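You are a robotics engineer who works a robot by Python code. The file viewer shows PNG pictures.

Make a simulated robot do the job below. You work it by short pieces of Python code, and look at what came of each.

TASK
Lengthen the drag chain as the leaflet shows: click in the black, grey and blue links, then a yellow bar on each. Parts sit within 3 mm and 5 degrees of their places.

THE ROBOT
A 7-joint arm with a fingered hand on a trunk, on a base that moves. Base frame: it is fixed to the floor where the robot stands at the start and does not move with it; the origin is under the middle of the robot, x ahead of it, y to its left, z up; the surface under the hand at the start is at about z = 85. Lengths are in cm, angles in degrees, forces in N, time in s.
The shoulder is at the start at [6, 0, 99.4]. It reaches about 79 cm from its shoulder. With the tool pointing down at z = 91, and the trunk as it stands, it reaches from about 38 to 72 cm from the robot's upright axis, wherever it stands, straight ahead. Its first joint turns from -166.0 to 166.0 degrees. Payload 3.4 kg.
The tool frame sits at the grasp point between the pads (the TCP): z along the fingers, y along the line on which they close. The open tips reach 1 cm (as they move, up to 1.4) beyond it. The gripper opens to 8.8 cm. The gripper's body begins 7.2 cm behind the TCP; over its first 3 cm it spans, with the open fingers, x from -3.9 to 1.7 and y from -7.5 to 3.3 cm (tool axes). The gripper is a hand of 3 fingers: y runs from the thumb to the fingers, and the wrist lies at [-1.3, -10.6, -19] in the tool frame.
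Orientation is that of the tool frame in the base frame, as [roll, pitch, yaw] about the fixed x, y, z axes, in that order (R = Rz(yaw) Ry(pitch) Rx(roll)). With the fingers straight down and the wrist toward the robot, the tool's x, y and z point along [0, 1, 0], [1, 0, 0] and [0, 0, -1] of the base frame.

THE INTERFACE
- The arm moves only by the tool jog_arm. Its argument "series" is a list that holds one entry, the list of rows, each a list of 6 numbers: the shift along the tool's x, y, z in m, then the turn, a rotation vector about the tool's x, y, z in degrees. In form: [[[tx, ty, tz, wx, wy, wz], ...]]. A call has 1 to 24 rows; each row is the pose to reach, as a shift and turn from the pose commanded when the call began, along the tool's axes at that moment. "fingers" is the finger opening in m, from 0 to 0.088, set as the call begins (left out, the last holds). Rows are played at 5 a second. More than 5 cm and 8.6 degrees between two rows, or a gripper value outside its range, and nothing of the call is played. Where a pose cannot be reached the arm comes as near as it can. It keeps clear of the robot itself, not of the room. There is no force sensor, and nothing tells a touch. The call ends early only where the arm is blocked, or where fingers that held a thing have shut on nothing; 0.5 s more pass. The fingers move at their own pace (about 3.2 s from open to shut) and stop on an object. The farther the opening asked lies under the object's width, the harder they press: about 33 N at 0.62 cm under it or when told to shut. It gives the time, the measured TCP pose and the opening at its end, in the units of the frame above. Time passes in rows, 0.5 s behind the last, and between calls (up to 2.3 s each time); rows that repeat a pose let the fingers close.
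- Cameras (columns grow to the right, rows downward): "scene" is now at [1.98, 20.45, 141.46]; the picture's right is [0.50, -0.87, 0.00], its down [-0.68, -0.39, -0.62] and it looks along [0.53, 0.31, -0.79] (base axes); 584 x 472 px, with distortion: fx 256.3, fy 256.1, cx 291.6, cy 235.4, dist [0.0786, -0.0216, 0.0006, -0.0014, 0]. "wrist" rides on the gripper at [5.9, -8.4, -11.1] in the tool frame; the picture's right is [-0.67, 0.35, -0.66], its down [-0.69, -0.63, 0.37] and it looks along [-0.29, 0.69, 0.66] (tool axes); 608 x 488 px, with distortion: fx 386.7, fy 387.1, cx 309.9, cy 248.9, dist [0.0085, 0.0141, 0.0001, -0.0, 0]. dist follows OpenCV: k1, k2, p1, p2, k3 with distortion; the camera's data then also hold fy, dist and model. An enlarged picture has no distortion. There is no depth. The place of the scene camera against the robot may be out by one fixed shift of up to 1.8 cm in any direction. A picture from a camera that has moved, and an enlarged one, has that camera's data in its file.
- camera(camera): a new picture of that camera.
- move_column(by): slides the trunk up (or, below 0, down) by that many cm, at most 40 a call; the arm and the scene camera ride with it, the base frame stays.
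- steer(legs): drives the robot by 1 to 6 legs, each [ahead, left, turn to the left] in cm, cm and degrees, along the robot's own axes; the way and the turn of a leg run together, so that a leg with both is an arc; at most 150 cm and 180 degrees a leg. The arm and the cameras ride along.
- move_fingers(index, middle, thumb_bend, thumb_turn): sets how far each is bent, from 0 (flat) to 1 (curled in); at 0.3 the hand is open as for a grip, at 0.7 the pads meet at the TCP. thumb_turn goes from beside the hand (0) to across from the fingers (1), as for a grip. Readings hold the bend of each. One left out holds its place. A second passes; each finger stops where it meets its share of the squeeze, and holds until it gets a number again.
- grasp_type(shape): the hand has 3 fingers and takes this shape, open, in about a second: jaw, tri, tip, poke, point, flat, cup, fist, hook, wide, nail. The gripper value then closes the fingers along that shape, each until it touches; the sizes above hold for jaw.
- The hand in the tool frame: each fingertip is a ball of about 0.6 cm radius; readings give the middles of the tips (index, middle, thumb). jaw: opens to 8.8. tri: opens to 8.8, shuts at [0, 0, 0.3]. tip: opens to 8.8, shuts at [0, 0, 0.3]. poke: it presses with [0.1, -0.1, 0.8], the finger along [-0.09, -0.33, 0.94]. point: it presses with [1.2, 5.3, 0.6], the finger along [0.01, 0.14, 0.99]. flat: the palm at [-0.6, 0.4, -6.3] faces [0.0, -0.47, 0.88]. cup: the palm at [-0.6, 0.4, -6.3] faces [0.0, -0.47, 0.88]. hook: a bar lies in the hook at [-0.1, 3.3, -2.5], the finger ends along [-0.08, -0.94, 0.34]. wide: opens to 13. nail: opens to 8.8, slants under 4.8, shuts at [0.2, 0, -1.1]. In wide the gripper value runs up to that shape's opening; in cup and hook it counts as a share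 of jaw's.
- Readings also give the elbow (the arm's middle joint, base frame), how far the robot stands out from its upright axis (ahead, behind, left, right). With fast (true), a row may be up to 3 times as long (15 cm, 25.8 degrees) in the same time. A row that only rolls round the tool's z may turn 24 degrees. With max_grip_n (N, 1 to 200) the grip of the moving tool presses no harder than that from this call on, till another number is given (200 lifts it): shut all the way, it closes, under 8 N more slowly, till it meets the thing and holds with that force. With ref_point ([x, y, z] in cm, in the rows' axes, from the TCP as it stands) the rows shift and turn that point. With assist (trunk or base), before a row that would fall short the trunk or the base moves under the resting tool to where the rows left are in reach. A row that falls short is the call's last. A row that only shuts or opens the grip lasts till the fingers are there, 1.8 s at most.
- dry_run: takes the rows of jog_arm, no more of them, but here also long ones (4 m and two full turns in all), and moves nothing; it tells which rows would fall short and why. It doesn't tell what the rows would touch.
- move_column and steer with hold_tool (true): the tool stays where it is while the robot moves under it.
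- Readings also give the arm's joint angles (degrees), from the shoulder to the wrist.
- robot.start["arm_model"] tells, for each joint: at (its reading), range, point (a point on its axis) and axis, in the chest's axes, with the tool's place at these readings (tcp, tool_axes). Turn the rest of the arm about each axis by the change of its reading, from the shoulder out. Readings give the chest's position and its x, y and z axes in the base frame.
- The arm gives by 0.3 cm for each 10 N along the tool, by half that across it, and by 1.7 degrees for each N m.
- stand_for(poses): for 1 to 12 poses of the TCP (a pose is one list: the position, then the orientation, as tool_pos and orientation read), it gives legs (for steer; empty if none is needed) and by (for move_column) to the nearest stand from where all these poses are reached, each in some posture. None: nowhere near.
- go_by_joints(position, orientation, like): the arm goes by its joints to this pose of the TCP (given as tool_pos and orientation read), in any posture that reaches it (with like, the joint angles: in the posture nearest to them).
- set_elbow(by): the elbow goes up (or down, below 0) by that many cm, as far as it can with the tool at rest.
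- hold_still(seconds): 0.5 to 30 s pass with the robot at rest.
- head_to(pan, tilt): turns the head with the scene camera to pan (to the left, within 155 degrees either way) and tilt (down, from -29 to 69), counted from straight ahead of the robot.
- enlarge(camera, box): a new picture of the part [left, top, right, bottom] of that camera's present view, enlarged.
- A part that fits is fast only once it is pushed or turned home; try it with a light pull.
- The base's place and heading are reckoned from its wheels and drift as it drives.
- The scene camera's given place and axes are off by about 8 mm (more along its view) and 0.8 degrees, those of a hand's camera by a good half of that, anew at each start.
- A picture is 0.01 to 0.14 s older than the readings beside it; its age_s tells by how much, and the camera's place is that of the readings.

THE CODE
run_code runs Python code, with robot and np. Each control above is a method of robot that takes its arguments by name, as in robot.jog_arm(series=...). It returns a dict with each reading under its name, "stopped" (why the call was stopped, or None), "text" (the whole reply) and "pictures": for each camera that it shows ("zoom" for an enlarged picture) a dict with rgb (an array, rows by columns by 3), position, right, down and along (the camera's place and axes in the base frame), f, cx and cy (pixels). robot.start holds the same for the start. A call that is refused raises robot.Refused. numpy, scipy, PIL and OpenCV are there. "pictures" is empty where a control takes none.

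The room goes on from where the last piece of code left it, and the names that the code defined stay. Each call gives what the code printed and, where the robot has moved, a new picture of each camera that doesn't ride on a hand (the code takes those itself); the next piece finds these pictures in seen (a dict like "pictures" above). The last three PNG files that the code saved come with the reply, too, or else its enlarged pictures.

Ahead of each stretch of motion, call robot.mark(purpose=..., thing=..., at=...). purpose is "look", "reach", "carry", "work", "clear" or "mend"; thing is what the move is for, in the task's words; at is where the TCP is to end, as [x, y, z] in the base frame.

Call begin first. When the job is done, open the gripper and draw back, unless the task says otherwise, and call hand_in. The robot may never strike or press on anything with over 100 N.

Request:
begin()

```text
The code runs in /workdir/runs/start0.
time: 0.0
tool_pos: [49.7, -10.45, 111.29]
orientation: [-180.0, 0.0, 90.0]
finger_gap: 8.76
shape: jaw
bend: [0.3, 0.3, 0.3, 0.97]
fingertips: [[0.48, 4.89, 0.25], [-0.91, 4.99, 0.28], [0.03, -4.97, 0.11]]
joint angles: [3.7, 2.1, -16.3, 85.2, 14.6, 58.3, -23.6]
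elbow: [10.35, -1.4, 125.55]
trunk travel left (down, up): [-46.7, 12.3]
robot x, y, heading: [0.05, -0.06, -0.1]
stands out: [56.1, 24.5, 26.8, 23.6]
chest position: [-0.03, -0.0, 99.28]
chest axes: [[1.0, 0.0, 0.0004], [0.0, 1.0, -0.0004], [-0.0004, 0.0004, 1.0]]
head pan, tilt: [29.8, 52.0]
at 0 s; pictures: scene
```

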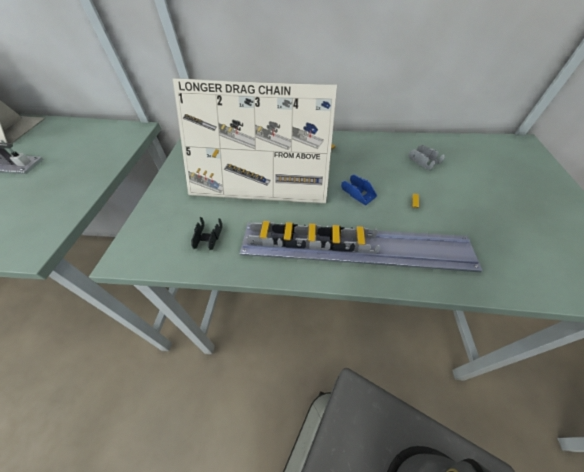

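```python
from PIL import Image
import cv2, json
def save(p,name):
    Image.fromarray(p['rgb']).save(name)
r=robot.enlarge(camera='scene',box=[165,70,345,210])
print(r['text'])
z=r['pictures']['zoom']; print(z.keys(), z['rgb'].shape)
save(z,'leaf.png')
r=robot.enlarge(camera='scene',box=[230,190,400,280]); save(r['pictures']['zoom'],'chain.png')
r=robot.enlarge(camera='scene',box=[320,120,470,230]); save(r['pictures']['zoom'],'parts.png')
print(robot.start.keys())
print(robot.start['arm_model'])
```

```text
3.29 times; it has an f, cx and cy of its own
dict_keys(['position', 'right', 'down', 'along', 'f', 'cx', 'cy', 'age_s', 'rgb']) (475, 584, 3)
dict_keys(['stopped', 'text', 'time', 'tool_pos', 'orientation', 'finger_gap', 'shape', 'bend', 'fingertips', 'joint angles', 'elbow', 'trunk travel left (down, up)', 'robot x, y, heading', 'stands out', 'chest position', 'chest axes', 'head pan, tilt', 'pictures', 'arm_model'])
{'at': [3.66, 2.09, -16.35, 85.16, 14.56, 58.3, -23.64], 'range': [[-164.0, 164.0], [-84.0, 118.0], [-147.0, 147.0], [2.0, 147.0], [-164.0, 164.0], [-115.0, 115.0], [-172.0, 172.0]], 'point': [[6.03, -0.03, -15.32], [6.04, -0.04, 0.03], [6.33, -0.06, 7.84], [10.22, -1.28, 25.93], [19.4, -4.58, 29.84], [39.23, -11.79, 30.87], [43.44, -11.79, 25.28]], 'axis': [[-0.0004, 0.0004, -1.0], [0.0639, 0.998, 0.0004], [0.0369, -0.0027, 0.9993], [0.342, 0.9397, -0.0101], [0.9388, -0.3411, 0.0488], [0.3203, 0.9161, 0.2414], [0.6015, 0.0002, -0.7989]], 'slides': [False, False, False, False, False, False, False], 'tcp': [49.81, -10.51, 11.88], 'tool_axes': [[0.0, 1.0, 0.0002], [1.0, 0.0, -0.0004], [-0.0004, 0.0002, -1.0]]}
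at 0 s; pictures: leaf.png, chain.png, parts.png
```

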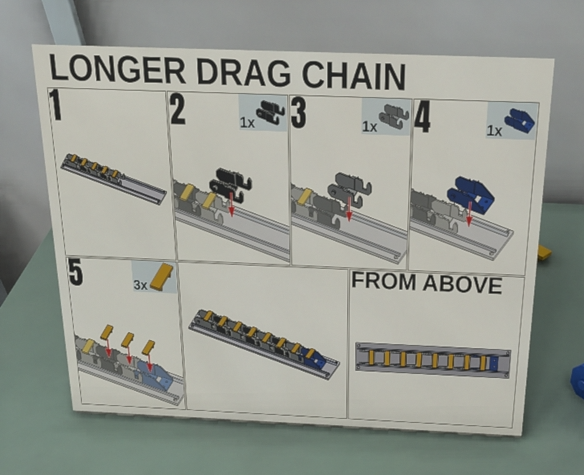

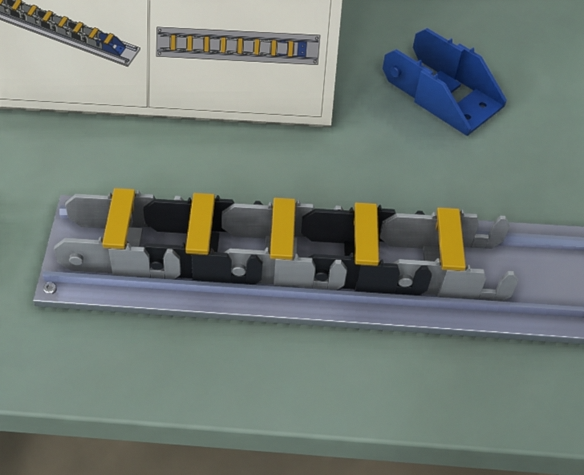

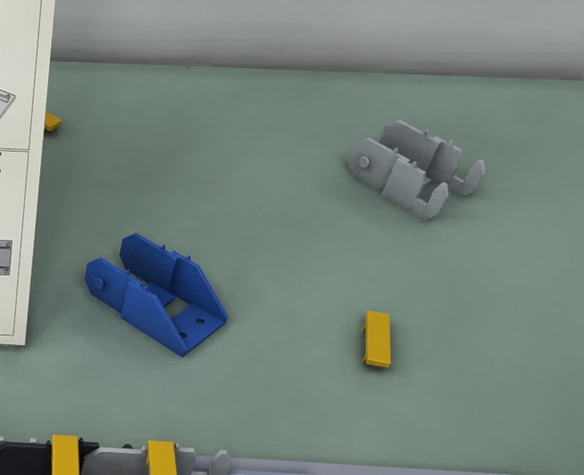

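```python
def zoom(box,name=None,cam='scene'):
    z=robot.enlarge(camera=cam,box=list(box))['pictures']['zoom']
    if name: save(z,name)
    return z
def mosaic(zs,name,cols=2):
    ims=[z['rgb'] if isinstance(z,dict) else z for z in zs]
    h=max(i.shape[0] for i in ims); w=max(i.shape[1] for i in ims)
    rows=(len(ims)+cols-1)//cols
    M=np.zeros((rows*h,cols*w,3),np.uint8)
    for k,i in enumerate(ims):
        M[(k//cols)*h:(k//cols)*h+i.shape[0],(k%cols)*w:(k%cols)*w+i.shape[1]]=i
    Image.fromarray(M).save(name)
mosaic([zoom(b) for b in [[215,108,257,150],[252,108,294,150],[290,108,332,150],[184,152,226,196]]],'a.png')
mosaic([zoom(b) for b in [[180,100,220,140],[222,150,272,196],[274,160,324,200],[190,140,230,170]]],'b.png')
mosaic([zoom(b) for b in [[182,210,232,255],[335,215,390,260],[335,170,385,210],[402,135,452,175]]],'c.png')
```

```text
at 0 s; pictures: a.png, b.png, c.png
```

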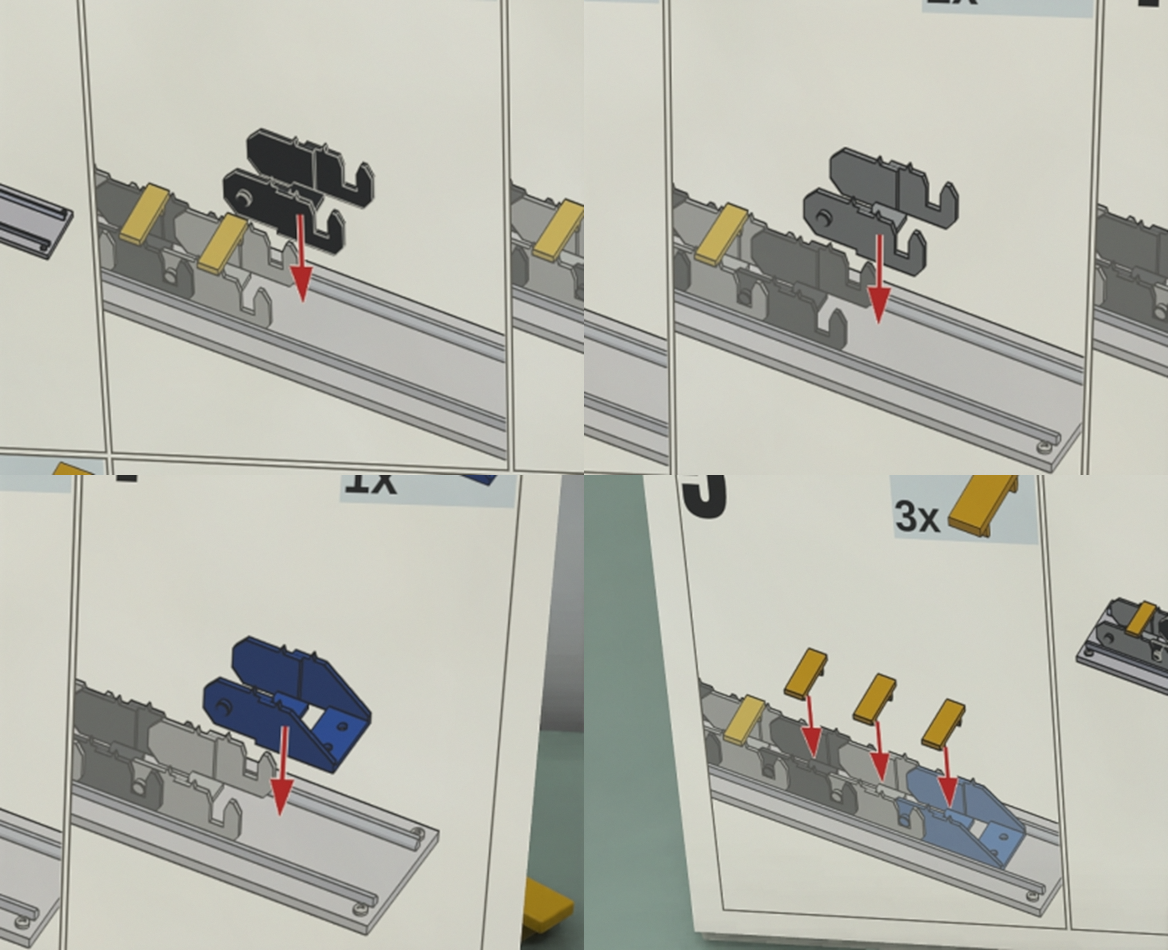

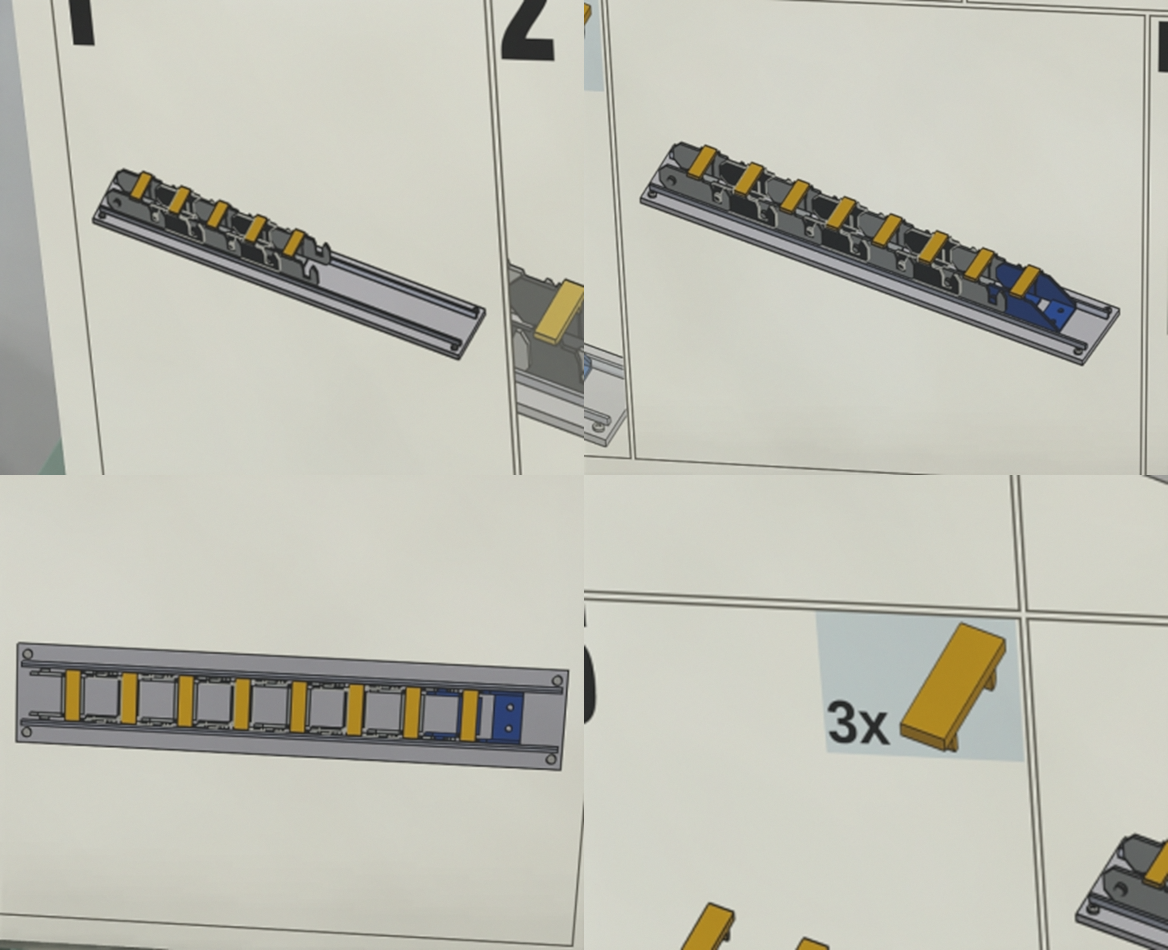

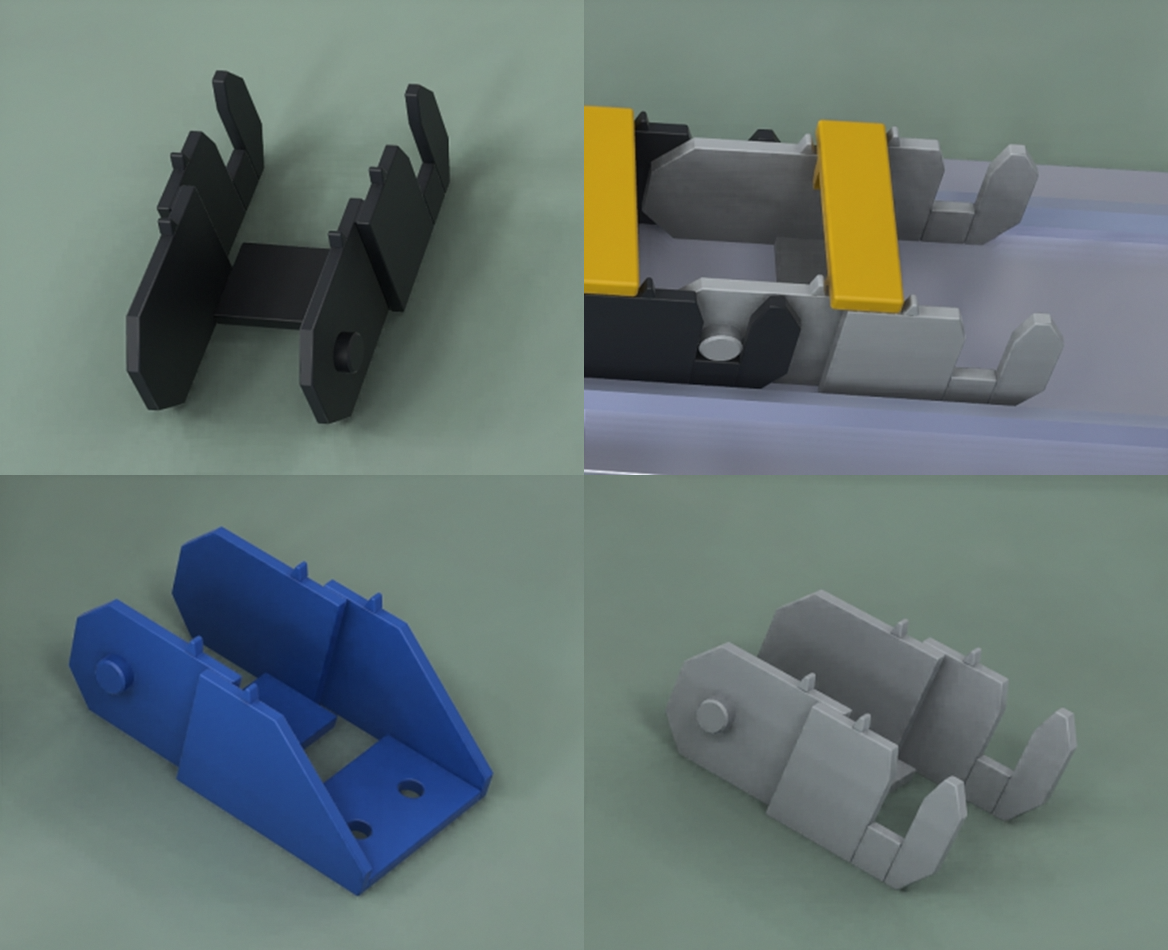

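```python
w=robot.camera(camera='wrist')['pictures']['wrist']; save(w,'w.png')
print({k:v for k,v in w.items() if k!='rgb'})
s=robot.camera(camera='scene')['pictures']['scene']
print({k:v for k,v in s.items() if k!='rgb'})
def ray(p,u,v):
    fx=p['f']; fy=p.get('fy',fx)
    if 'dist' in p and p['dist'] is not None:
        K=np.array([[fx,0,p['cx']],[0,fy,p['cy']],[0,0,1.]])
        x,y=cv2.undistortPoints(np.array([[[u,v]]],float),K,np.array(p['dist'],float))[0,0]
    else:
        x=(u-p['cx'])/fx; y=(v-p['cy'])/fy
    d=x*np.array(p['right'])+y*np.array(p['down'])+np.array(p['along'])
    return np.array(p['position'],float),d/np.linalg.norm(d)
def hit(p,u,v,z):
    o,d=ray(p,u,v); return o+d*(z-o[2])/d[2]
def proj(p,P):
    P=np.atleast_2d(np.array(P,float))-np.array(p['position'])
    c=np.stack([P@np.array(p['right']),P@np.array(p['down']),P@np.array(p['along'])],1)
    fx=p['f']; fy=p.get('fy',fx)
    K=np.array([[fx,0,p['cx']],[0,fy,p['cy']],[0,0,1.]])
    d=np.array(p.get('dist') if p.get('dist') is not None else [0]*5,float)
    return cv2.projectPoints(c,np.zeros(3),np.zeros(3),K,d)[0][:,0]
np.set_printoptions(precision=2,suppress=True,linewidth=150)
for n,(u,v) in dict(black=(207,237),blue=(359,192),grey=(427,159),bar=(415,202),bar2=(333,149),t1=(240,254),t2=(482,271),t3=(469,238),t4=(246,225),leafL=(187,197),leafR=(326,204),tabFL=(90,278),tabFR=(583,314),tabB=(400,131),tabBR=(530,134),tabBL=(176,145)).items():
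    print(n,hit(s,u,v,85))
Image.fromarray(s['rgb']).resize((1168,944),Image.LANCZOS).save('s.png')
```

```text
{'position': array([ 41.17,  -4.55, 122.28]), 'right': array([ 0.347 , -0.6698,  0.6565]), 'down': array([-0.6292, -0.6853, -0.3666]), 'along': array([ 0.6954, -0.2859, -0.6593]), 'f': 386.7, 'cx': 309.9, 'cy': 248.9, 'fy': 387.1, 'dist': array([ 0.0085,  0.0141,  0.0001, -0.    ,  0.    ]), 'model': 'radial', 'age_s': 0.113}
{'position': array([  1.98,  20.45, 141.46]), 'right': array([ 4.970e-01, -8.678e-01,  5.000e-04]), 'down': array([-0.6835, -0.3918, -0.6159]), 'along': array([ 0.5347,  0.3057, -0.7878]), 'f': 256.3, 'cx': 291.6, 'cy': 235.4, 'fy': 256.1, 'dist': array([ 0.0786, -0.0216,  0.0006, -0.0014,  0.    ]), 'model': 'radial', 'age_s': 0.115}
black [28.22 62.31 85.  ]
blue [66.35 32.41 85.  ]
grey [94.03 17.81 85.  ]
bar [70.37 16.04 85.  ]
bar2 [83.76 49.33 85.  ]
t1 [28.14 51.06 85.  ]
t2 [53.92 -3.62 85.  ]
t3 [63.37  0.37 85.  ]
t4 [37.08 55.64 85.  ]
leafL [37.3  78.17 85.  ]
leafR [56.27 39.26 85.  ]
tabFL [ 5.21 77.65 85.  ]
tabFR [ 52.93 -22.75  85.  ]
tabB [107.58  31.13  85.  ]
tabBR [127.37 -11.63  85.  ]
tabBL [ 56.11 101.2   85.  ]
at 0 s; pictures: w.png, s.png
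```

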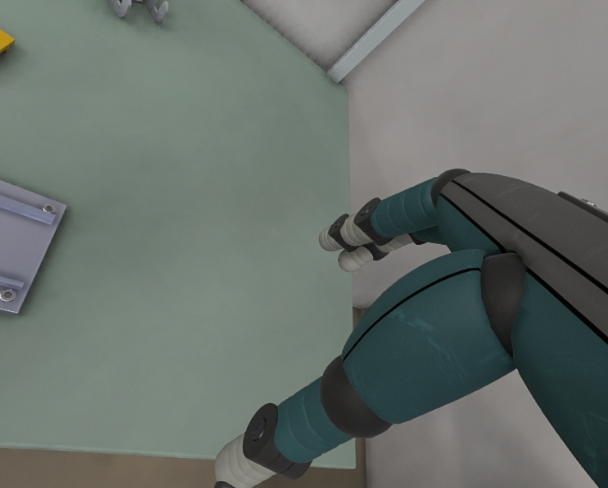

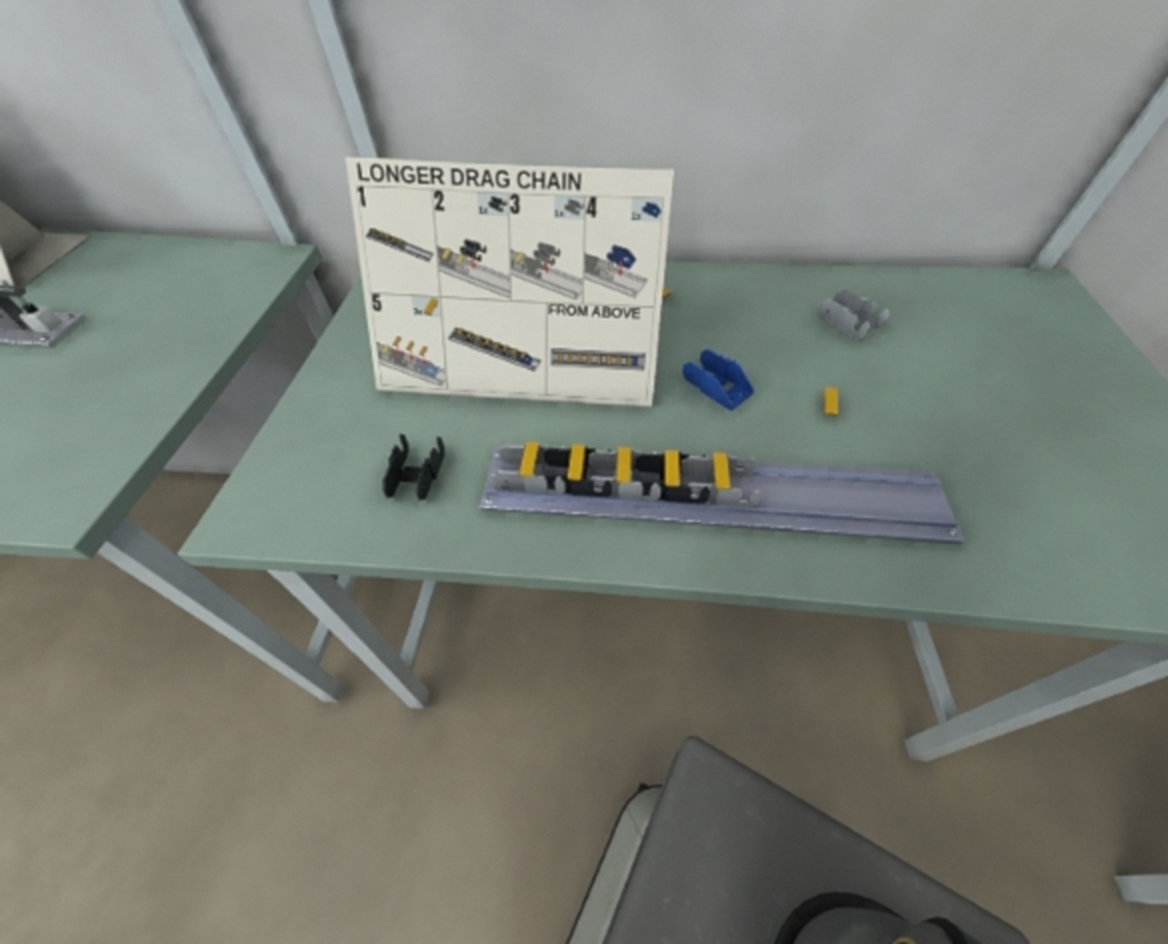

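```python
Z={}
Z['s_trayR']=zoom([435,228,495,278]); Z['w_trayR']=zoom([0,180,150,325],cam='wrist')
Z['s_trayL']=zoom([232,215,292,265]); Z['w_top']=zoom([0,0,190,100],cam='wrist')
mosaic([Z['s_trayR'],Z['w_trayR'],Z['s_trayL'],Z['w_top']],'a.png')
for k,z in Z.items(): print(k,z['rgb'].shape,{kk:v for kk,v in z.items() if kk!='rgb'})
print([m for m in dir(robot) if not m.startswith('_')])
```

```text
s_trayR (475, 584, 3) {'position': array([  1.98,  20.45, 141.46]), 'right': array([ 0.5 , -0.87,  0.  ]), 'down': array([-0.68, -0.39, -0.62]), 'along': array([ 0.53,  0.31, -0.79]), 'f': 2484.4, 'cx': -1340.7, 'cy': 71.1, 'age_s': 0.115}
w_trayR (486, 608, 3) {'position': array([ 41.17,  -4.55, 122.28]), 'right': array([ 0.35, -0.67,  0.66]), 'down': array([-0.63, -0.69, -0.37]), 'along': array([ 0.7 , -0.29, -0.66]), 'f': 1301.7, 'cx': 1045.3, 'cy': 231.0, 'age_s': 0.113}
s_trayL (475, 584, 3) {'position': array([  1.98,  20.45, 141.46]), 'right': array([ 0.5 , -0.87,  0.  ]), 'down': array([-0.68, -0.39, -0.62]), 'along': array([ 0.53,  0.31, -0.79]), 'f': 2435.0, 'cx': 571.9, 'cy': 193.8, 'age_s': 0.115}
w_top (486, 608, 3) {'position': array([ 41.17,  -4.55, 122.28]), 'right': array([ 0.35, -0.67,  0.66]), 'down': array([-0.63, -0.69, -0.37]), 'along': array([ 0.7 , -0.29, -0.66]), 'f': 1261.7, 'cx': 996.1, 'cy': 810.5, 'age_s': 0.113}
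['Refused', 'start']
at 0 s; pictures: a.png
```

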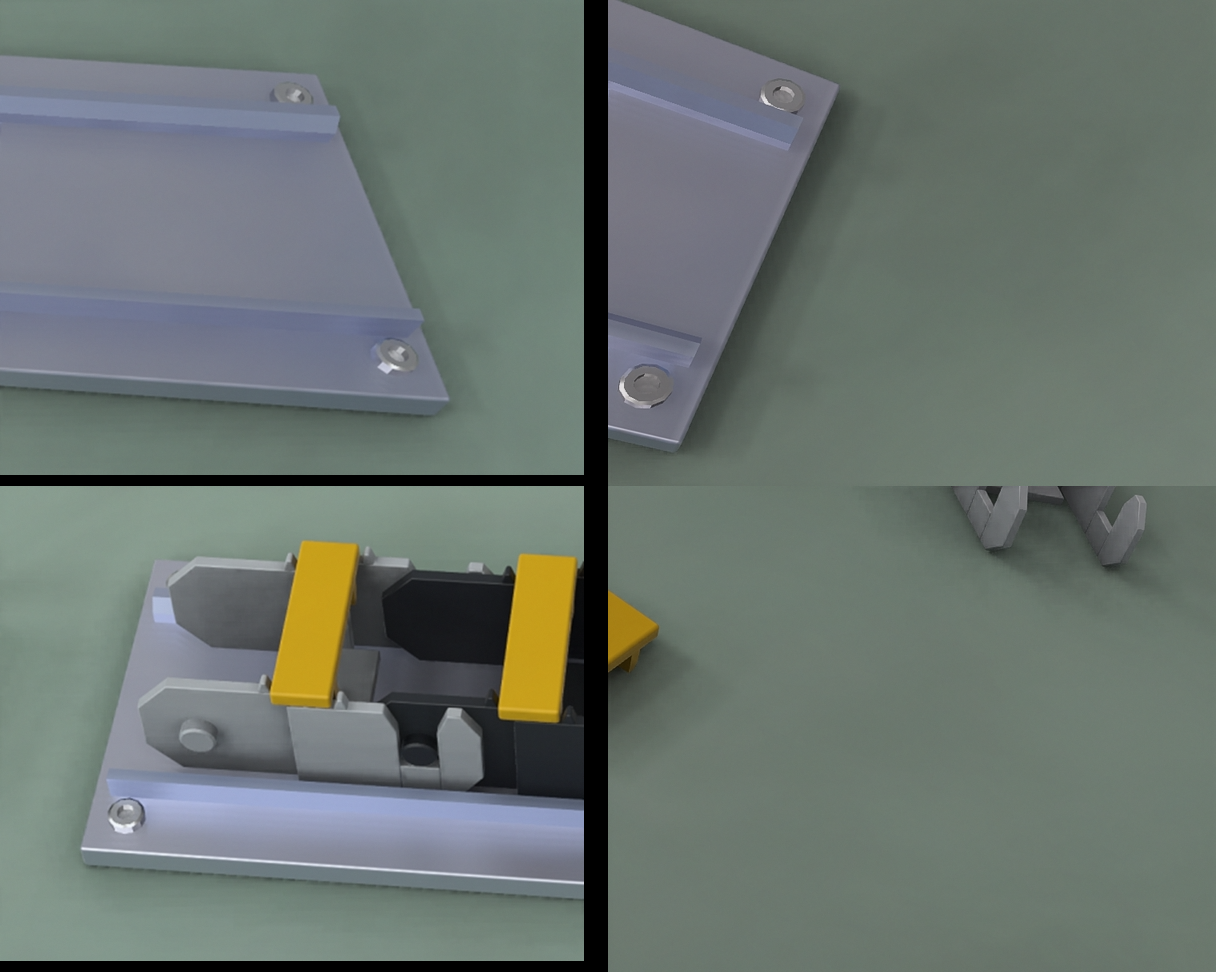

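```python
def tri(obs):
    A=np.zeros((3,3));b=np.zeros(3);rs=[]
    for p,u,v in obs:
        o,d=ray(p,u,v);M=np.eye(3)-np.outer(d,d);A+=M;b+=M@o;rs.append((o,M))
    X=np.linalg.solve(A,b)
    return X,[round(float(np.linalg.norm(M@(X-o))),2) for o,M in rs]
print(tri([(Z['s_trayR'],293,95),(Z['w_trayR'],783-608,95)]))
print(tri([(Z['s_trayR'],397,354),(Z['w_trayR'],647-608,384)]))
print(tri([(Z['s_trayR'],317,75),(Z['w_trayR'],839-608,86)]))
print(tri([(Z['s_trayR'],447,400),(Z['w_trayR'],679-608,442)]))
Z['grey']=zoom([402,135,452,175]);Z['blue']=zoom([335,170,385,210]);Z['black']=zoom([182,210,232,255]);Z['end']=zoom([335,215,390,260]);Z['bar1']=zoom([395,185,435,217])
print(tri([(Z['grey'],1066-584,711-475),(Z['w_top'],1139-608,497-486)]))
mosaic([Z['bar1'],zoom([315,133,355,165])],'a.png')
```

```text
(array([57.65,  2.79, 89.6 ]), [0.19, 0.19])
(array([50.71, -0.47, 89.54]), [0.03, 0.03])
(array([58.84,  2.28, 89.44]), [0.2, 0.2])
(array([50.22, -1.76, 89.25]), [0.08, 0.08])
(array([86.81, 14.12, 91.49]), [0.68, 0.68])
at 0 s; pictures: a.png
```

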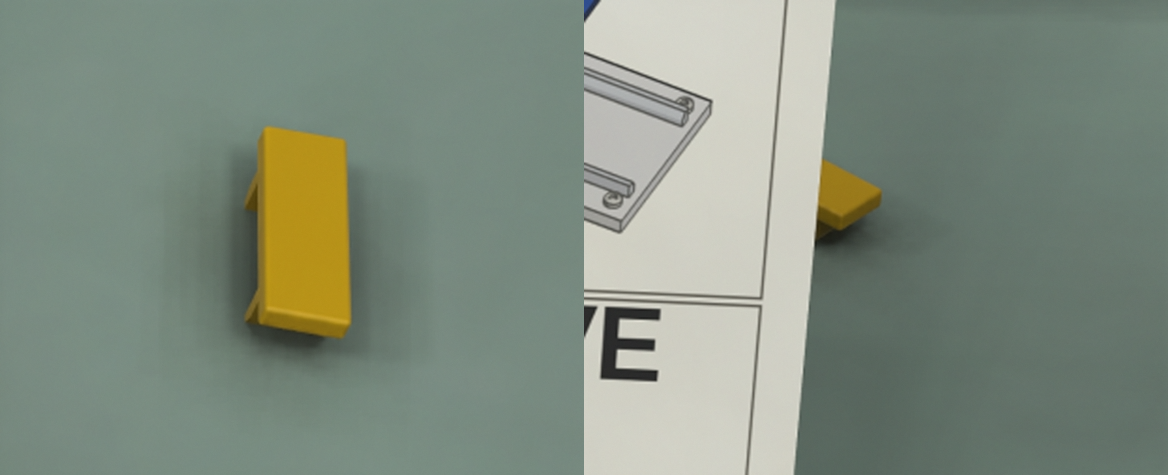

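```python
from scipy.spatial.transform import Rotation as Ro, Slerp
from scipy.optimize import least_squares
def Rdown(psi):
    c,s_=np.cos(np.radians(psi)),np.sin(np.radians(psi))
    return np.array([[-s_,c,0],[c,s_,0],[0,0,-1.]]).T
def rpy2R(o): return Ro.from_euler('xyz',o,degrees=True).as_matrix()
def R2rpy(R): return Ro.from_matrix(R).as_euler('xyz',degrees=True)
last=robot.start
CMD=[np.array(last['tool_pos'],float),rpy2R(last['orientation'])]
def rows_of(poses):
    p0,R0=CMD
    return [[float(x) for x in list(R0.T@(np.array(p)-p0)/100)+list(Ro.from_matrix(R0.T@R).as_rotvec(degrees=True))] for p,R in poses]
def dry(poses):
    r=robot.dry_run(series=[rows_of(poses)]); print(r['text']); return r
for zt in (88,91):
    pts={n:hit(Z['black'],u,v,zt) for n,(u,v) in dict(tipL=(222,73),tipR=(413,87),inL=(163,243),inR=(329,256)).items()}
    print(zt,pts)
    d=(pts['tipL']+pts['tipR']-pts['inL']-pts['inR'])/2; print(np.degrees(np.arctan2(d[1],d[0])),np.linalg.norm(d),np.linalg.norm(pts['tipL']-pts['tipR']))
    pts={n:hit(Z['end'],u-584,v,zt+.6) for n,(u,v) in dict(tipF=(1017,148),tipN=(1042,317)).items()};print(pts,np.linalg.norm(pts['tipF']-pts['tipN']))
print(proj(s,[[6,0,99.4],[6,0,84],[10.35,-1.4,125.5],[49.7,-10.45,111.3]]))
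print([hit(s,346,369,z) for z in (20,30,40,70,80)])
dry([([27,58,100],Rdown(120)),([27,58,87],Rdown(120))])
```

```text
88 {'tipL': array([31.37, 66.4 , 88.  ]), 'tipR': array([33.49, 61.7 , 88.  ]), 'inL': array([26.26, 63.75, 88.  ]), 'inR': array([28.02, 59.85, 88.  ])}
23.017132699007156 5.750465063641606 5.16105602701212
{'tipF': array([50.86, 22.64, 88.6 ]), 'tipN': array([46.06, 20.42, 88.6 ])} 5.287251797103109
91 {'tipL': array([29.72, 63.82, 91.  ]), 'tipR': array([31.73, 59.38, 91.  ]), 'inL': array([24.9 , 61.32, 91.  ]), 'inR': array([26.56, 57.64, 91.  ])}
23.01713269900708 5.427767809789659 4.871434476674728
{'tipF': array([48.08, 22.52, 91.6 ]), 'tipN': array([43.56, 20.42, 91.6 ])} 4.987180752999644
[[477.32 529.84]
 [421.68 504.49]
 [632.79 424.54]
 [637.86 222.38]]
[array([33.87, 12.2 , 20.  ]), array([31.24, 12.88, 30.  ]), array([28.62, 13.56, 40.  ]), array([20.74, 15.6 , 70.  ]), array([18.12, 16.28, 80.  ])]
would fall short: row 1, 2 (row 1: the arm is stretched; short by 3.0 cm and 5.0 degrees; another posture of the arm reaches the last pose; with assist the robot looks for a place from which the rows are in reach)
fingertips at the last pose, as now bent (base frame): [[24.2, 62.0, 86.7], [25.3, 62.8, 86.6], [29.6, 53.6, 86.8]]
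at 0 s; pictures: scene
```

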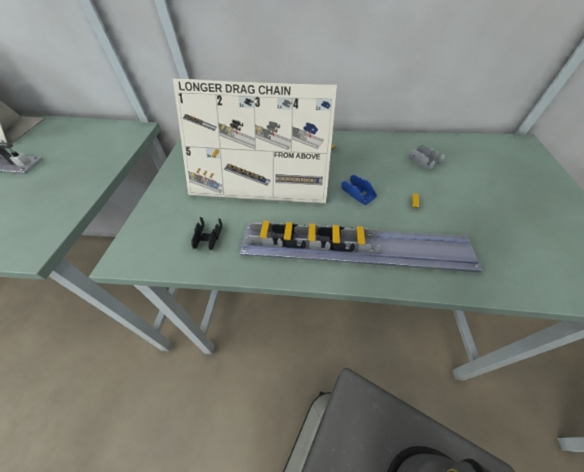

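```python
AM=robot.start['arm_model']
Q0=np.array(AM['at']);QR=np.array(AM['range']);AP=np.array(AM['point']);AX=np.array(AM['axis'])
def fk(q,allp=False):
    R=np.eye(3);t=np.zeros(3);pts=[]
    for i in range(7):
        pts.append(R@AP[i]+t)
        Ri=Ro.from_rotvec(AX[i]/np.linalg.norm(AX[i])*np.radians(q[i]-Q0[i])).as_matrix()
        ti=AP[i]-Ri@AP[i]
        t=R@ti+t;R=R@Ri
    p=R@np.array(AM['tcp'])+t;Rt=R@np.array(AM['tool_axes']).T
    return (p,Rt,np.array(pts)) if allp else (p,Rt)
def ik(p,R,q0,w=0.003):
    def f(q):
        pp,RR=fk(q)
        return np.r_[pp-p,Ro.from_matrix(RR@R.T).as_rotvec(degrees=True)*.3,w*(q-q0)]
    r=least_squares(f,np.clip(q0,QR[:,0]+.1,QR[:,1]-.1),bounds=(QR[:,0],QR[:,1]))
    return r.x,np.linalg.norm(r.fun[:6])
def to_chest(p,R,stand):
    x,y,h,zc=stand;Rh=Ro.from_euler('z',h,degrees=True).as_matrix()
    return Rh.T@(np.array(p,float)-[x,y,zc]),Rh.T@R
def follow(path,stand,q=None,n=5):
    q=Q0.copy() if q is None else q
    for (p0,a0),(p1,a1) in zip(path[:-1],path[1:]):
        for t in np.linspace(0,1,n+1)[1:]:
            q,e=ik(*to_chest(np.array(p0)*(1-t)+np.array(p1)*t,Rdown(a0*(1-t)+a1*t),stand),q)
        print(p1,a1,q.round(0),round(e,2),'elbow',fk(q,True)[2][3].round(0))
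    return q
follow([([49.7,-10.5,111],0),([47,17,100],25),([28,61,98],113),([28,61,88],113),([28,61,98],113),([49,17,96],25),([49,17,88],25)],(0,0,0,99.3));
for P in ([[28,61,98],[28,61,88]],):
    r=robot.stand_for(poses=[list(p)+list(R2rpy(Rdown(113))) for p in P]+[[49,17,88]+list(R2rpy(Rdown(25)))]);print(r['text'])
for p,a in (([90,18,88],-5),([63,32,88],-15),([80,49,86],25),([68,16,86],25)):
    print(p,robot.stand_for(poses=[p+list(R2rpy(Rdown(a)))])['text'])
```

```text
[47, 17, 100] 25 [-15.  -0.   5. 108.   6.  35.  -9.] 0.0 elbow [ 9.  1. 26.]
[28, 61, 98] 113 [-59.  66.  25.  14.   5.  70. -49.] 2.25 elbow [18. 22.  8.]
[28, 61, 88] 113 [-59.  76.  25.  14.   5.  65. -54.] 0.95 elbow [18. 23.  3.]
[28, 61, 98] 113 [-59.  67.  26.  14.   3.  70. -49.] 2.25 elbow [18. 22.  8.]
[49, 17, 96] 25 [-19.   6.  -1. 109.   8.  29. -12.] 0.0 elbow [12.  2. 26.]
[49, 17, 88] 25 [-17.  14.   2. 115.  13.  15. -18.] 0.0 elbow [15.  3. 25.]
legs: [[0.0, 15.0, 0.0]]
by: 10.0
[90, 18, 88] legs: [[37.5, 0.0, 0.0], [0.0, 0.0, 15.0]]
by: -10.0
[63, 32, 88] legs: [[15.0, 7.5, 0.0]]
by: -10.0
[80, 49, 86] legs: [[30.0, 15.0, 0.0], [0.0, 0.0, 15.0]]
by: -10.0
[68, 16, 86] legs: [[7.5, 7.5, 0.0]]
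by: 0.0
at 0 s; pictures: scene
```

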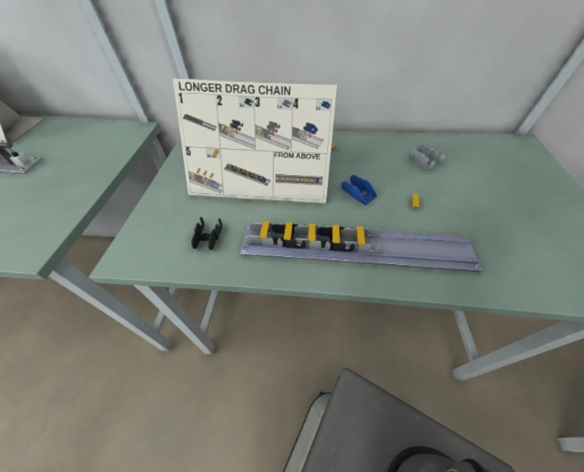

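```python
def show(r):
    global last; last=r
    print({k:(np.round(r[k],2).tolist() if k in r and not isinstance(r[k],(str,type(None))) else r.get(k)) for k in ['stopped','time','tool_pos','orientation','finger_gap','joint angles','robot x, y, heading','chest position']})
robot.mark(purpose='reach',thing='black link',at=[50.4,18.8,111.3])
r=robot.steer(legs=[[2.5,6.7,25]]);show(r)
r=robot.head_to(pan=-15,tilt=50);show(r);print(r['text'])
w=robot.camera(camera='wrist')['pictures']['wrist']; save(w,'w.png')
```

```text
{'stopped': None, 'time': 1.6, 'tool_pos': [50.44, 19.04, 111.23], 'orientation': [-180.0, 0.1, 115.3], 'finger_gap': 8.77, 'joint angles': [3.7, 2.1, -16.4, 85.2, 14.5, 58.3, -23.7], 'robot x, y, heading': [1.21, 7.01, 25.7], 'chest position': [1.09, 7.14, 99.38]}
{'stopped': None, 'time': 3.1, 'tool_pos': [50.43, 18.99, 111.24], 'orientation': [-180.0, 0.1, 115.2], 'finger_gap': 8.77, 'joint angles': [3.7, 2.1, -16.4, 85.2, 14.6, 58.3, -23.7], 'robot x, y, heading': [1.21, 7.0, 25.6], 'chest position': [1.08, 7.12, 99.38]}
time: 3.1
tool_pos: [50.43, 18.99, 111.24]
orientation: [-180.0, 0.1, 115.2]
finger_gap: 8.77
shape: jaw
bend: [0.3, 0.3, 0.3, 0.97]
fingertips: [[0.48, 4.89, 0.25], [-0.91, 4.99, 0.28], [0.03, -4.97, 0.11]]
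joint angles: [3.7, 2.1, -16.4, 85.2, 14.6, 58.3, -23.7]
elbow: [10.84, 10.39, 125.36]
trunk travel left (down, up): [-46.7, 12.3]
robot x, y, heading: [1.21, 7.0, 25.6]
stands out: [56.1, 27.5, 28.0, 26.3]
chest position: [1.08, 7.12, 99.38]
chest axes: [[0.9037, 0.4281, 0.0004], [-0.4281, 0.9037, -0.0004], [-0.0005, 0.0002, 1.0]]
head pan, tilt: [-14.9, 50.1]
at 3 s; pictures: scene, w.png
```

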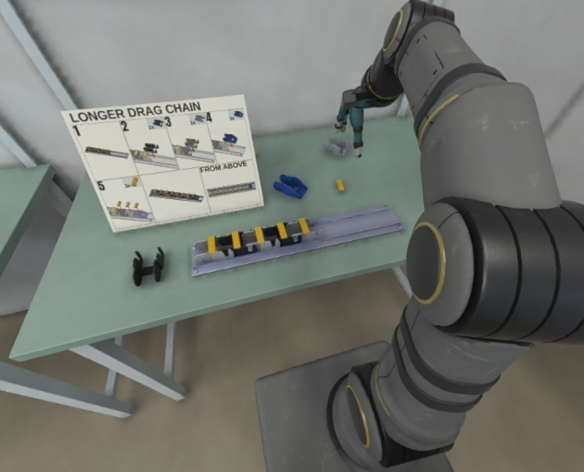

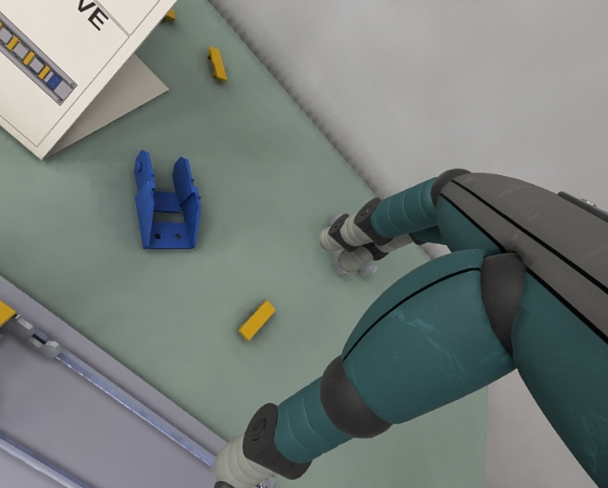

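```python
def zoom(box,name=None,cam='scene'):
    r=robot.enlarge(camera=cam,box=[float(b) for b in box]);z=r['pictures']['zoom']
    z['cam']=cam; z['tool']=(np.array(last['tool_pos'],float),rpy2R(last['orientation'])); z['t']=last['time']; z['tips']=np.array(last['fingertips']); z['stand']=STAND
    if name: Z[name]=z
    return z
def full(cam,name=None):
    z=robot.camera(camera=cam)['pictures'][cam]
    z['cam']=cam; z['tool']=(np.array(last['tool_pos'],float),rpy2R(last['orientation'])); z['t']=last['time']; z['tips']=np.array(last['fingertips']); z['stand']=STAND
    if name: Z[name]=z
    return z
for k,z in Z.items():
    z['cam']='wrist' if k.startswith('w_') else 'scene'; z['stand']=0
STAND=1
full('scene','s1');full('wrist','w1')
mosaic([zoom([120,0,250,104],'w1_bars','wrist'),zoom([105,145,235,255],'w1_blue','wrist'),zoom([210,282,305,358],'w1_bar1','wrist'),zoom([300,200,400,280],'w1_tips','wrist')],'a.png')
mosaic([zoom([315,110,380,165],'s1_tips'),zoom([360,195,415,240],'s1_trayR'),zoom([180,235,235,280],'s1_trayL'),zoom([280,205,330,247],'s1_end')],'b.png')
mosaic([zoom([120,242,178,290],'s1_black'),zoom([266,167,316,207],'s1_blue'),zoom([320,170,360,202],'s1_bar1'),zoom([0,290,95,370],'w1_end','wrist')],'c.png')
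```

```text
at 3 s; pictures: a.png, b.png, c.png
```

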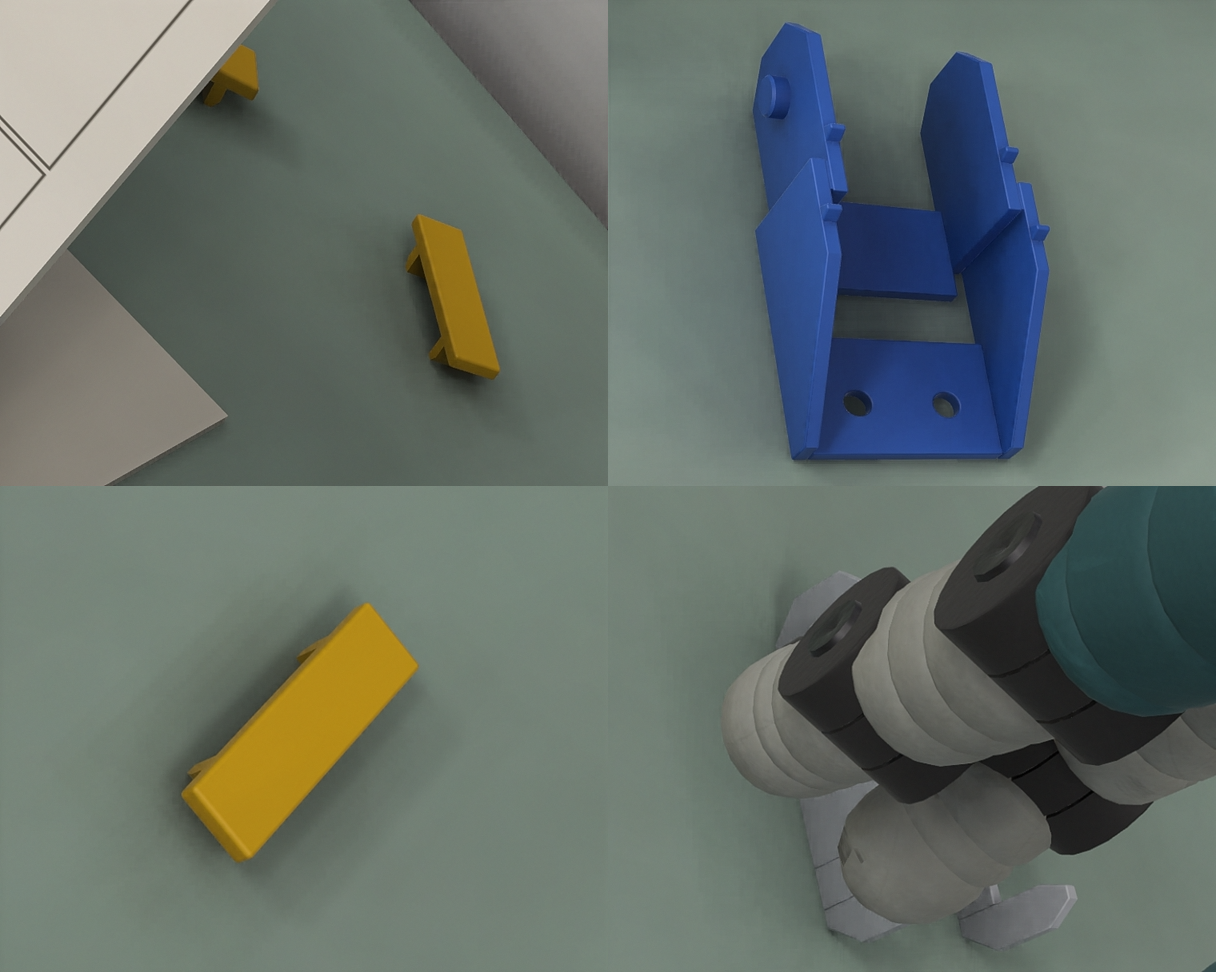

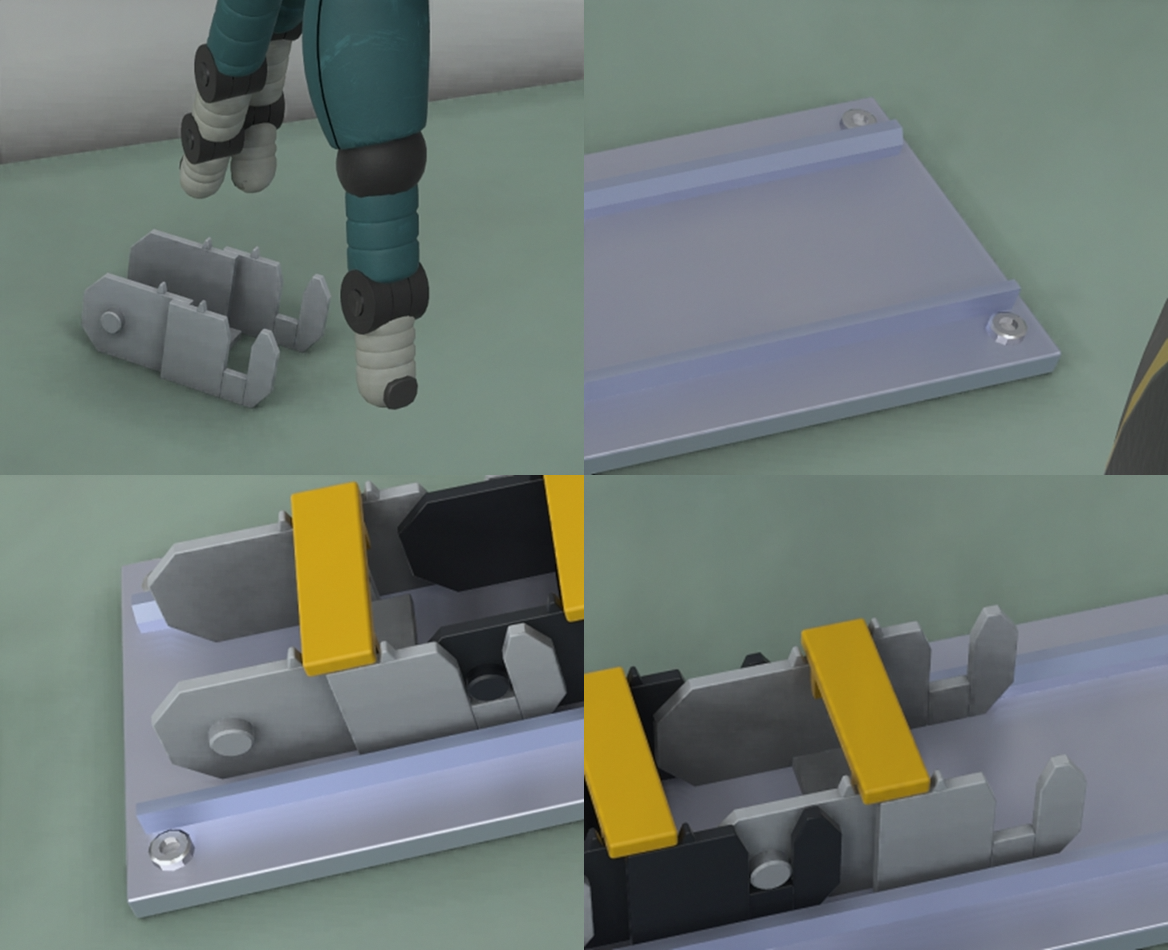

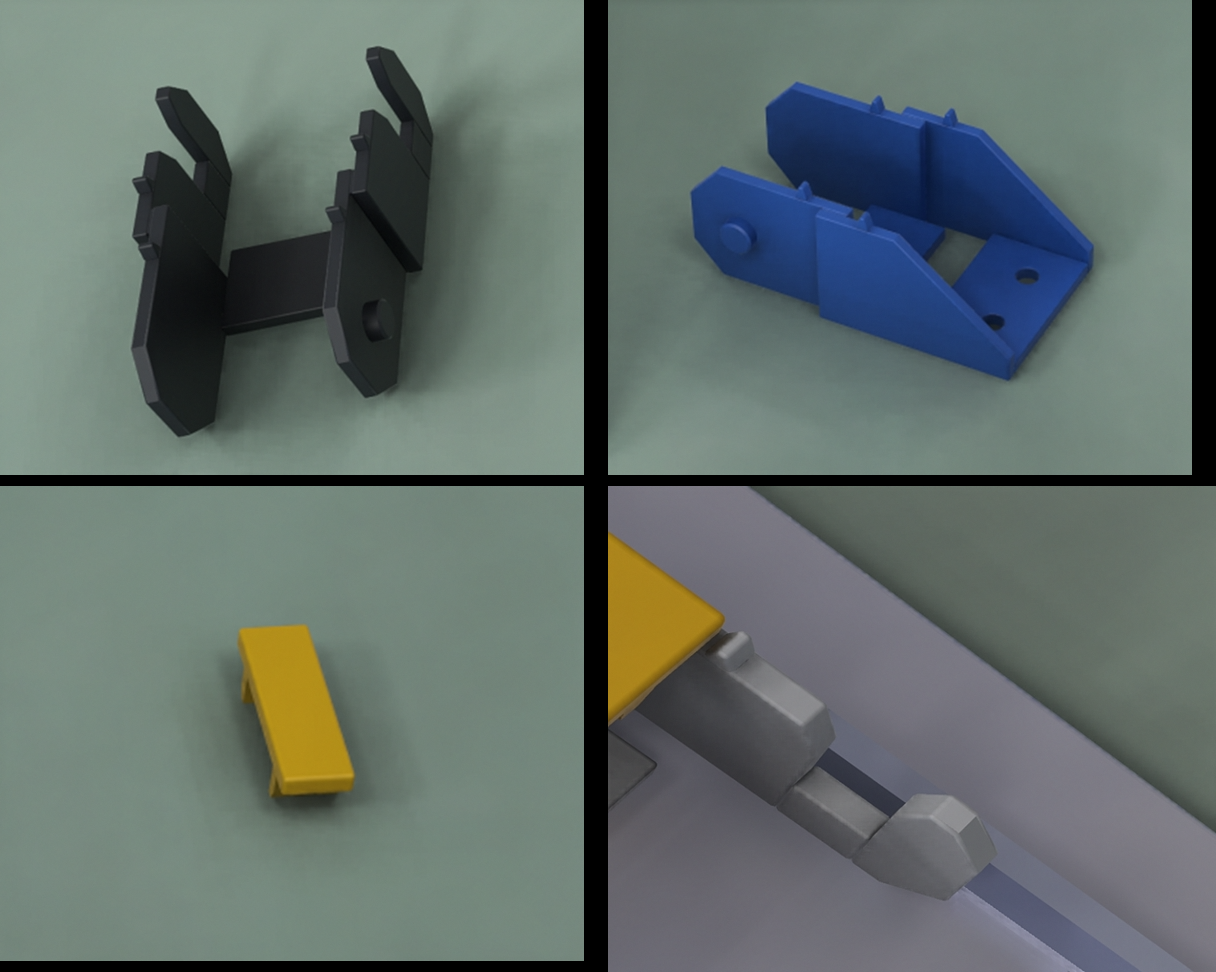

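```python
TH=np.radians(25.3)
def AB(a,b,z): return np.array([a*np.cos(TH)-b*np.sin(TH),a*np.sin(TH)+b*np.cos(TH),z])
def toAB(p): p=np.array(p);return np.array([p[0]*np.cos(TH)+p[1]*np.sin(TH),-p[0]*np.sin(TH)+p[1]*np.cos(TH),p[2]])
def sync():
    CMD[0]=np.array(last['tool_pos'],float);CMD[1]=rpy2R(last['orientation'])
from scipy.interpolate import PchipInterpolator
def plan(wps,v=3.5,w=7.0,nmin=2):
    P=[CMD[0]]+[np.array(p,float) for p,R in wps];Rs=[CMD[1]]+[R for p,R in wps]
    c=[0]
    for i in range(len(P)-1):
        c.append(c[-1]+max(np.linalg.norm(P[i+1]-P[i])/v,np.degrees(Ro.from_matrix(Rs[i].T@Rs[i+1]).magnitude())/w,1e-3))
    c=np.array(c);n=max(nmin,int(np.ceil(c[-1]+(2 if c[-1]>3 else 1))))
    sp=np.minimum(np.minimum(np.arange(n)+.7,np.arange(n)[::-1]+.7),2.2)
    t=np.cumsum(sp)/sp.sum()*c[-1];t[-1]=c[-1]
    pos=PchipInterpolator(c,np.array([toAB(p) for p in P]))(t);rot=Slerp(c,Ro.from_matrix(Rs))(np.minimum(t,c[-1])).as_matrix()
    return [(AB(*p),R) for p,R in zip(pos,rot)]
def play(poses,**kw):
    while poses:
        part,poses=poses[:24],poses[24:]
        r=robot.jog_arm(series=[rows_of(part)],**kw)
        CMD[0],CMD[1]=np.array(part[-1][0]),part[-1][1]
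        show(r)
        e=np.array(r['tool_pos'])-CMD[0];er=Ro.from_matrix(CMD[1].T@rpy2R(r['orientation'])).as_rotvec(degrees=True)
        print('err ab',toAB(e),'rot',er)
        if r['stopped']: print(r['text']);sync();break
    return r
def go(wps,v=3.5,w=7.0,nmin=2,hold=0,**kw):
    ps=plan(wps,v,w,nmin);return play(ps+[ps[-1]]*hold,**kw)
sync();print(toAB(CMD[0]))
robot.mark(purpose='reach',thing='black link',at=AB(49,6,101).tolist())
go([(AB(49,6,101),Rdown(38))])
save(full('wrist','w2'),'w.png');full('scene','s2');
```

```text
[ 53.71  -4.38 111.24]
{'stopped': None, 'time': 5.7, 'tool_pos': [41.76, 26.26, 100.89], 'orientation': [-179.8, -0.3, 128.1], 'finger_gap': 8.77, 'joint angles': [-3.2, -10.6, -9.6, 117.0, 16.0, 39.3, -28.7], 'robot x, y, heading': [1.21, 7.0, 25.6], 'chest position': [1.06, 7.12, 99.38]}
err ab [-0.02 -0.11 -0.11] rot [ 0.2  0.3 -0.1]
at 6 s; pictures: scene, w.png
```

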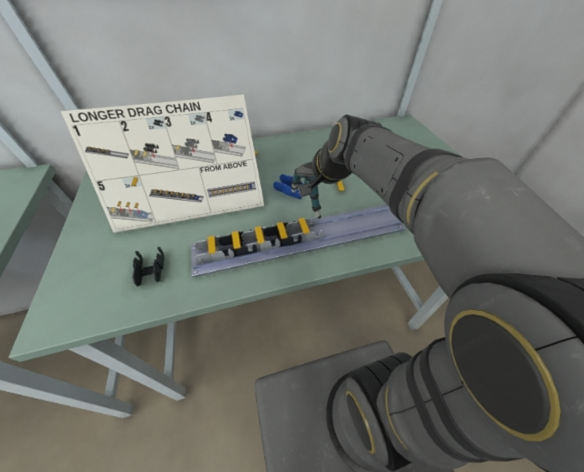

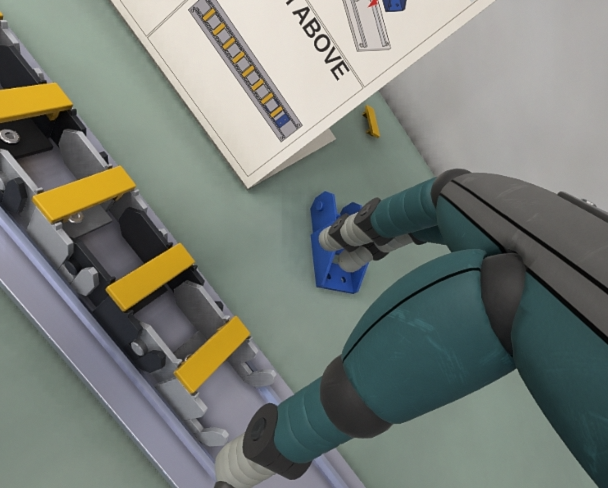

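```python
mosaic([zoom([165,305,285,401],'w2_end','wrist'),zoom([145,365,255,453],'w2_endN','wrist'),zoom([95,235,235,347],'w2_l4','wrist'),zoom([95,300,205,388],'w2_pin','wrist')],'a.png')
mosaic([zoom([285,185,415,300],'w2_blue','wrist'),zoom([315,90,400,158],'w2_bars','wrist'),zoom([215,110,325,198],'w2_leaf','wrist'),zoom([200,400,310,488],'w2_thumb','wrist')],'b.png')
mosaic([zoom([285,165,355,225],'s2_tips'),zoom([232,175,275,213],'s2_leaf'),zoom([15,150,145,254],'w2_l3','wrist'),zoom([220,215,295,262],'s2_chain')],'c.png')
```

```text
at 6 s; pictures: a.png, b.png, c.png
```

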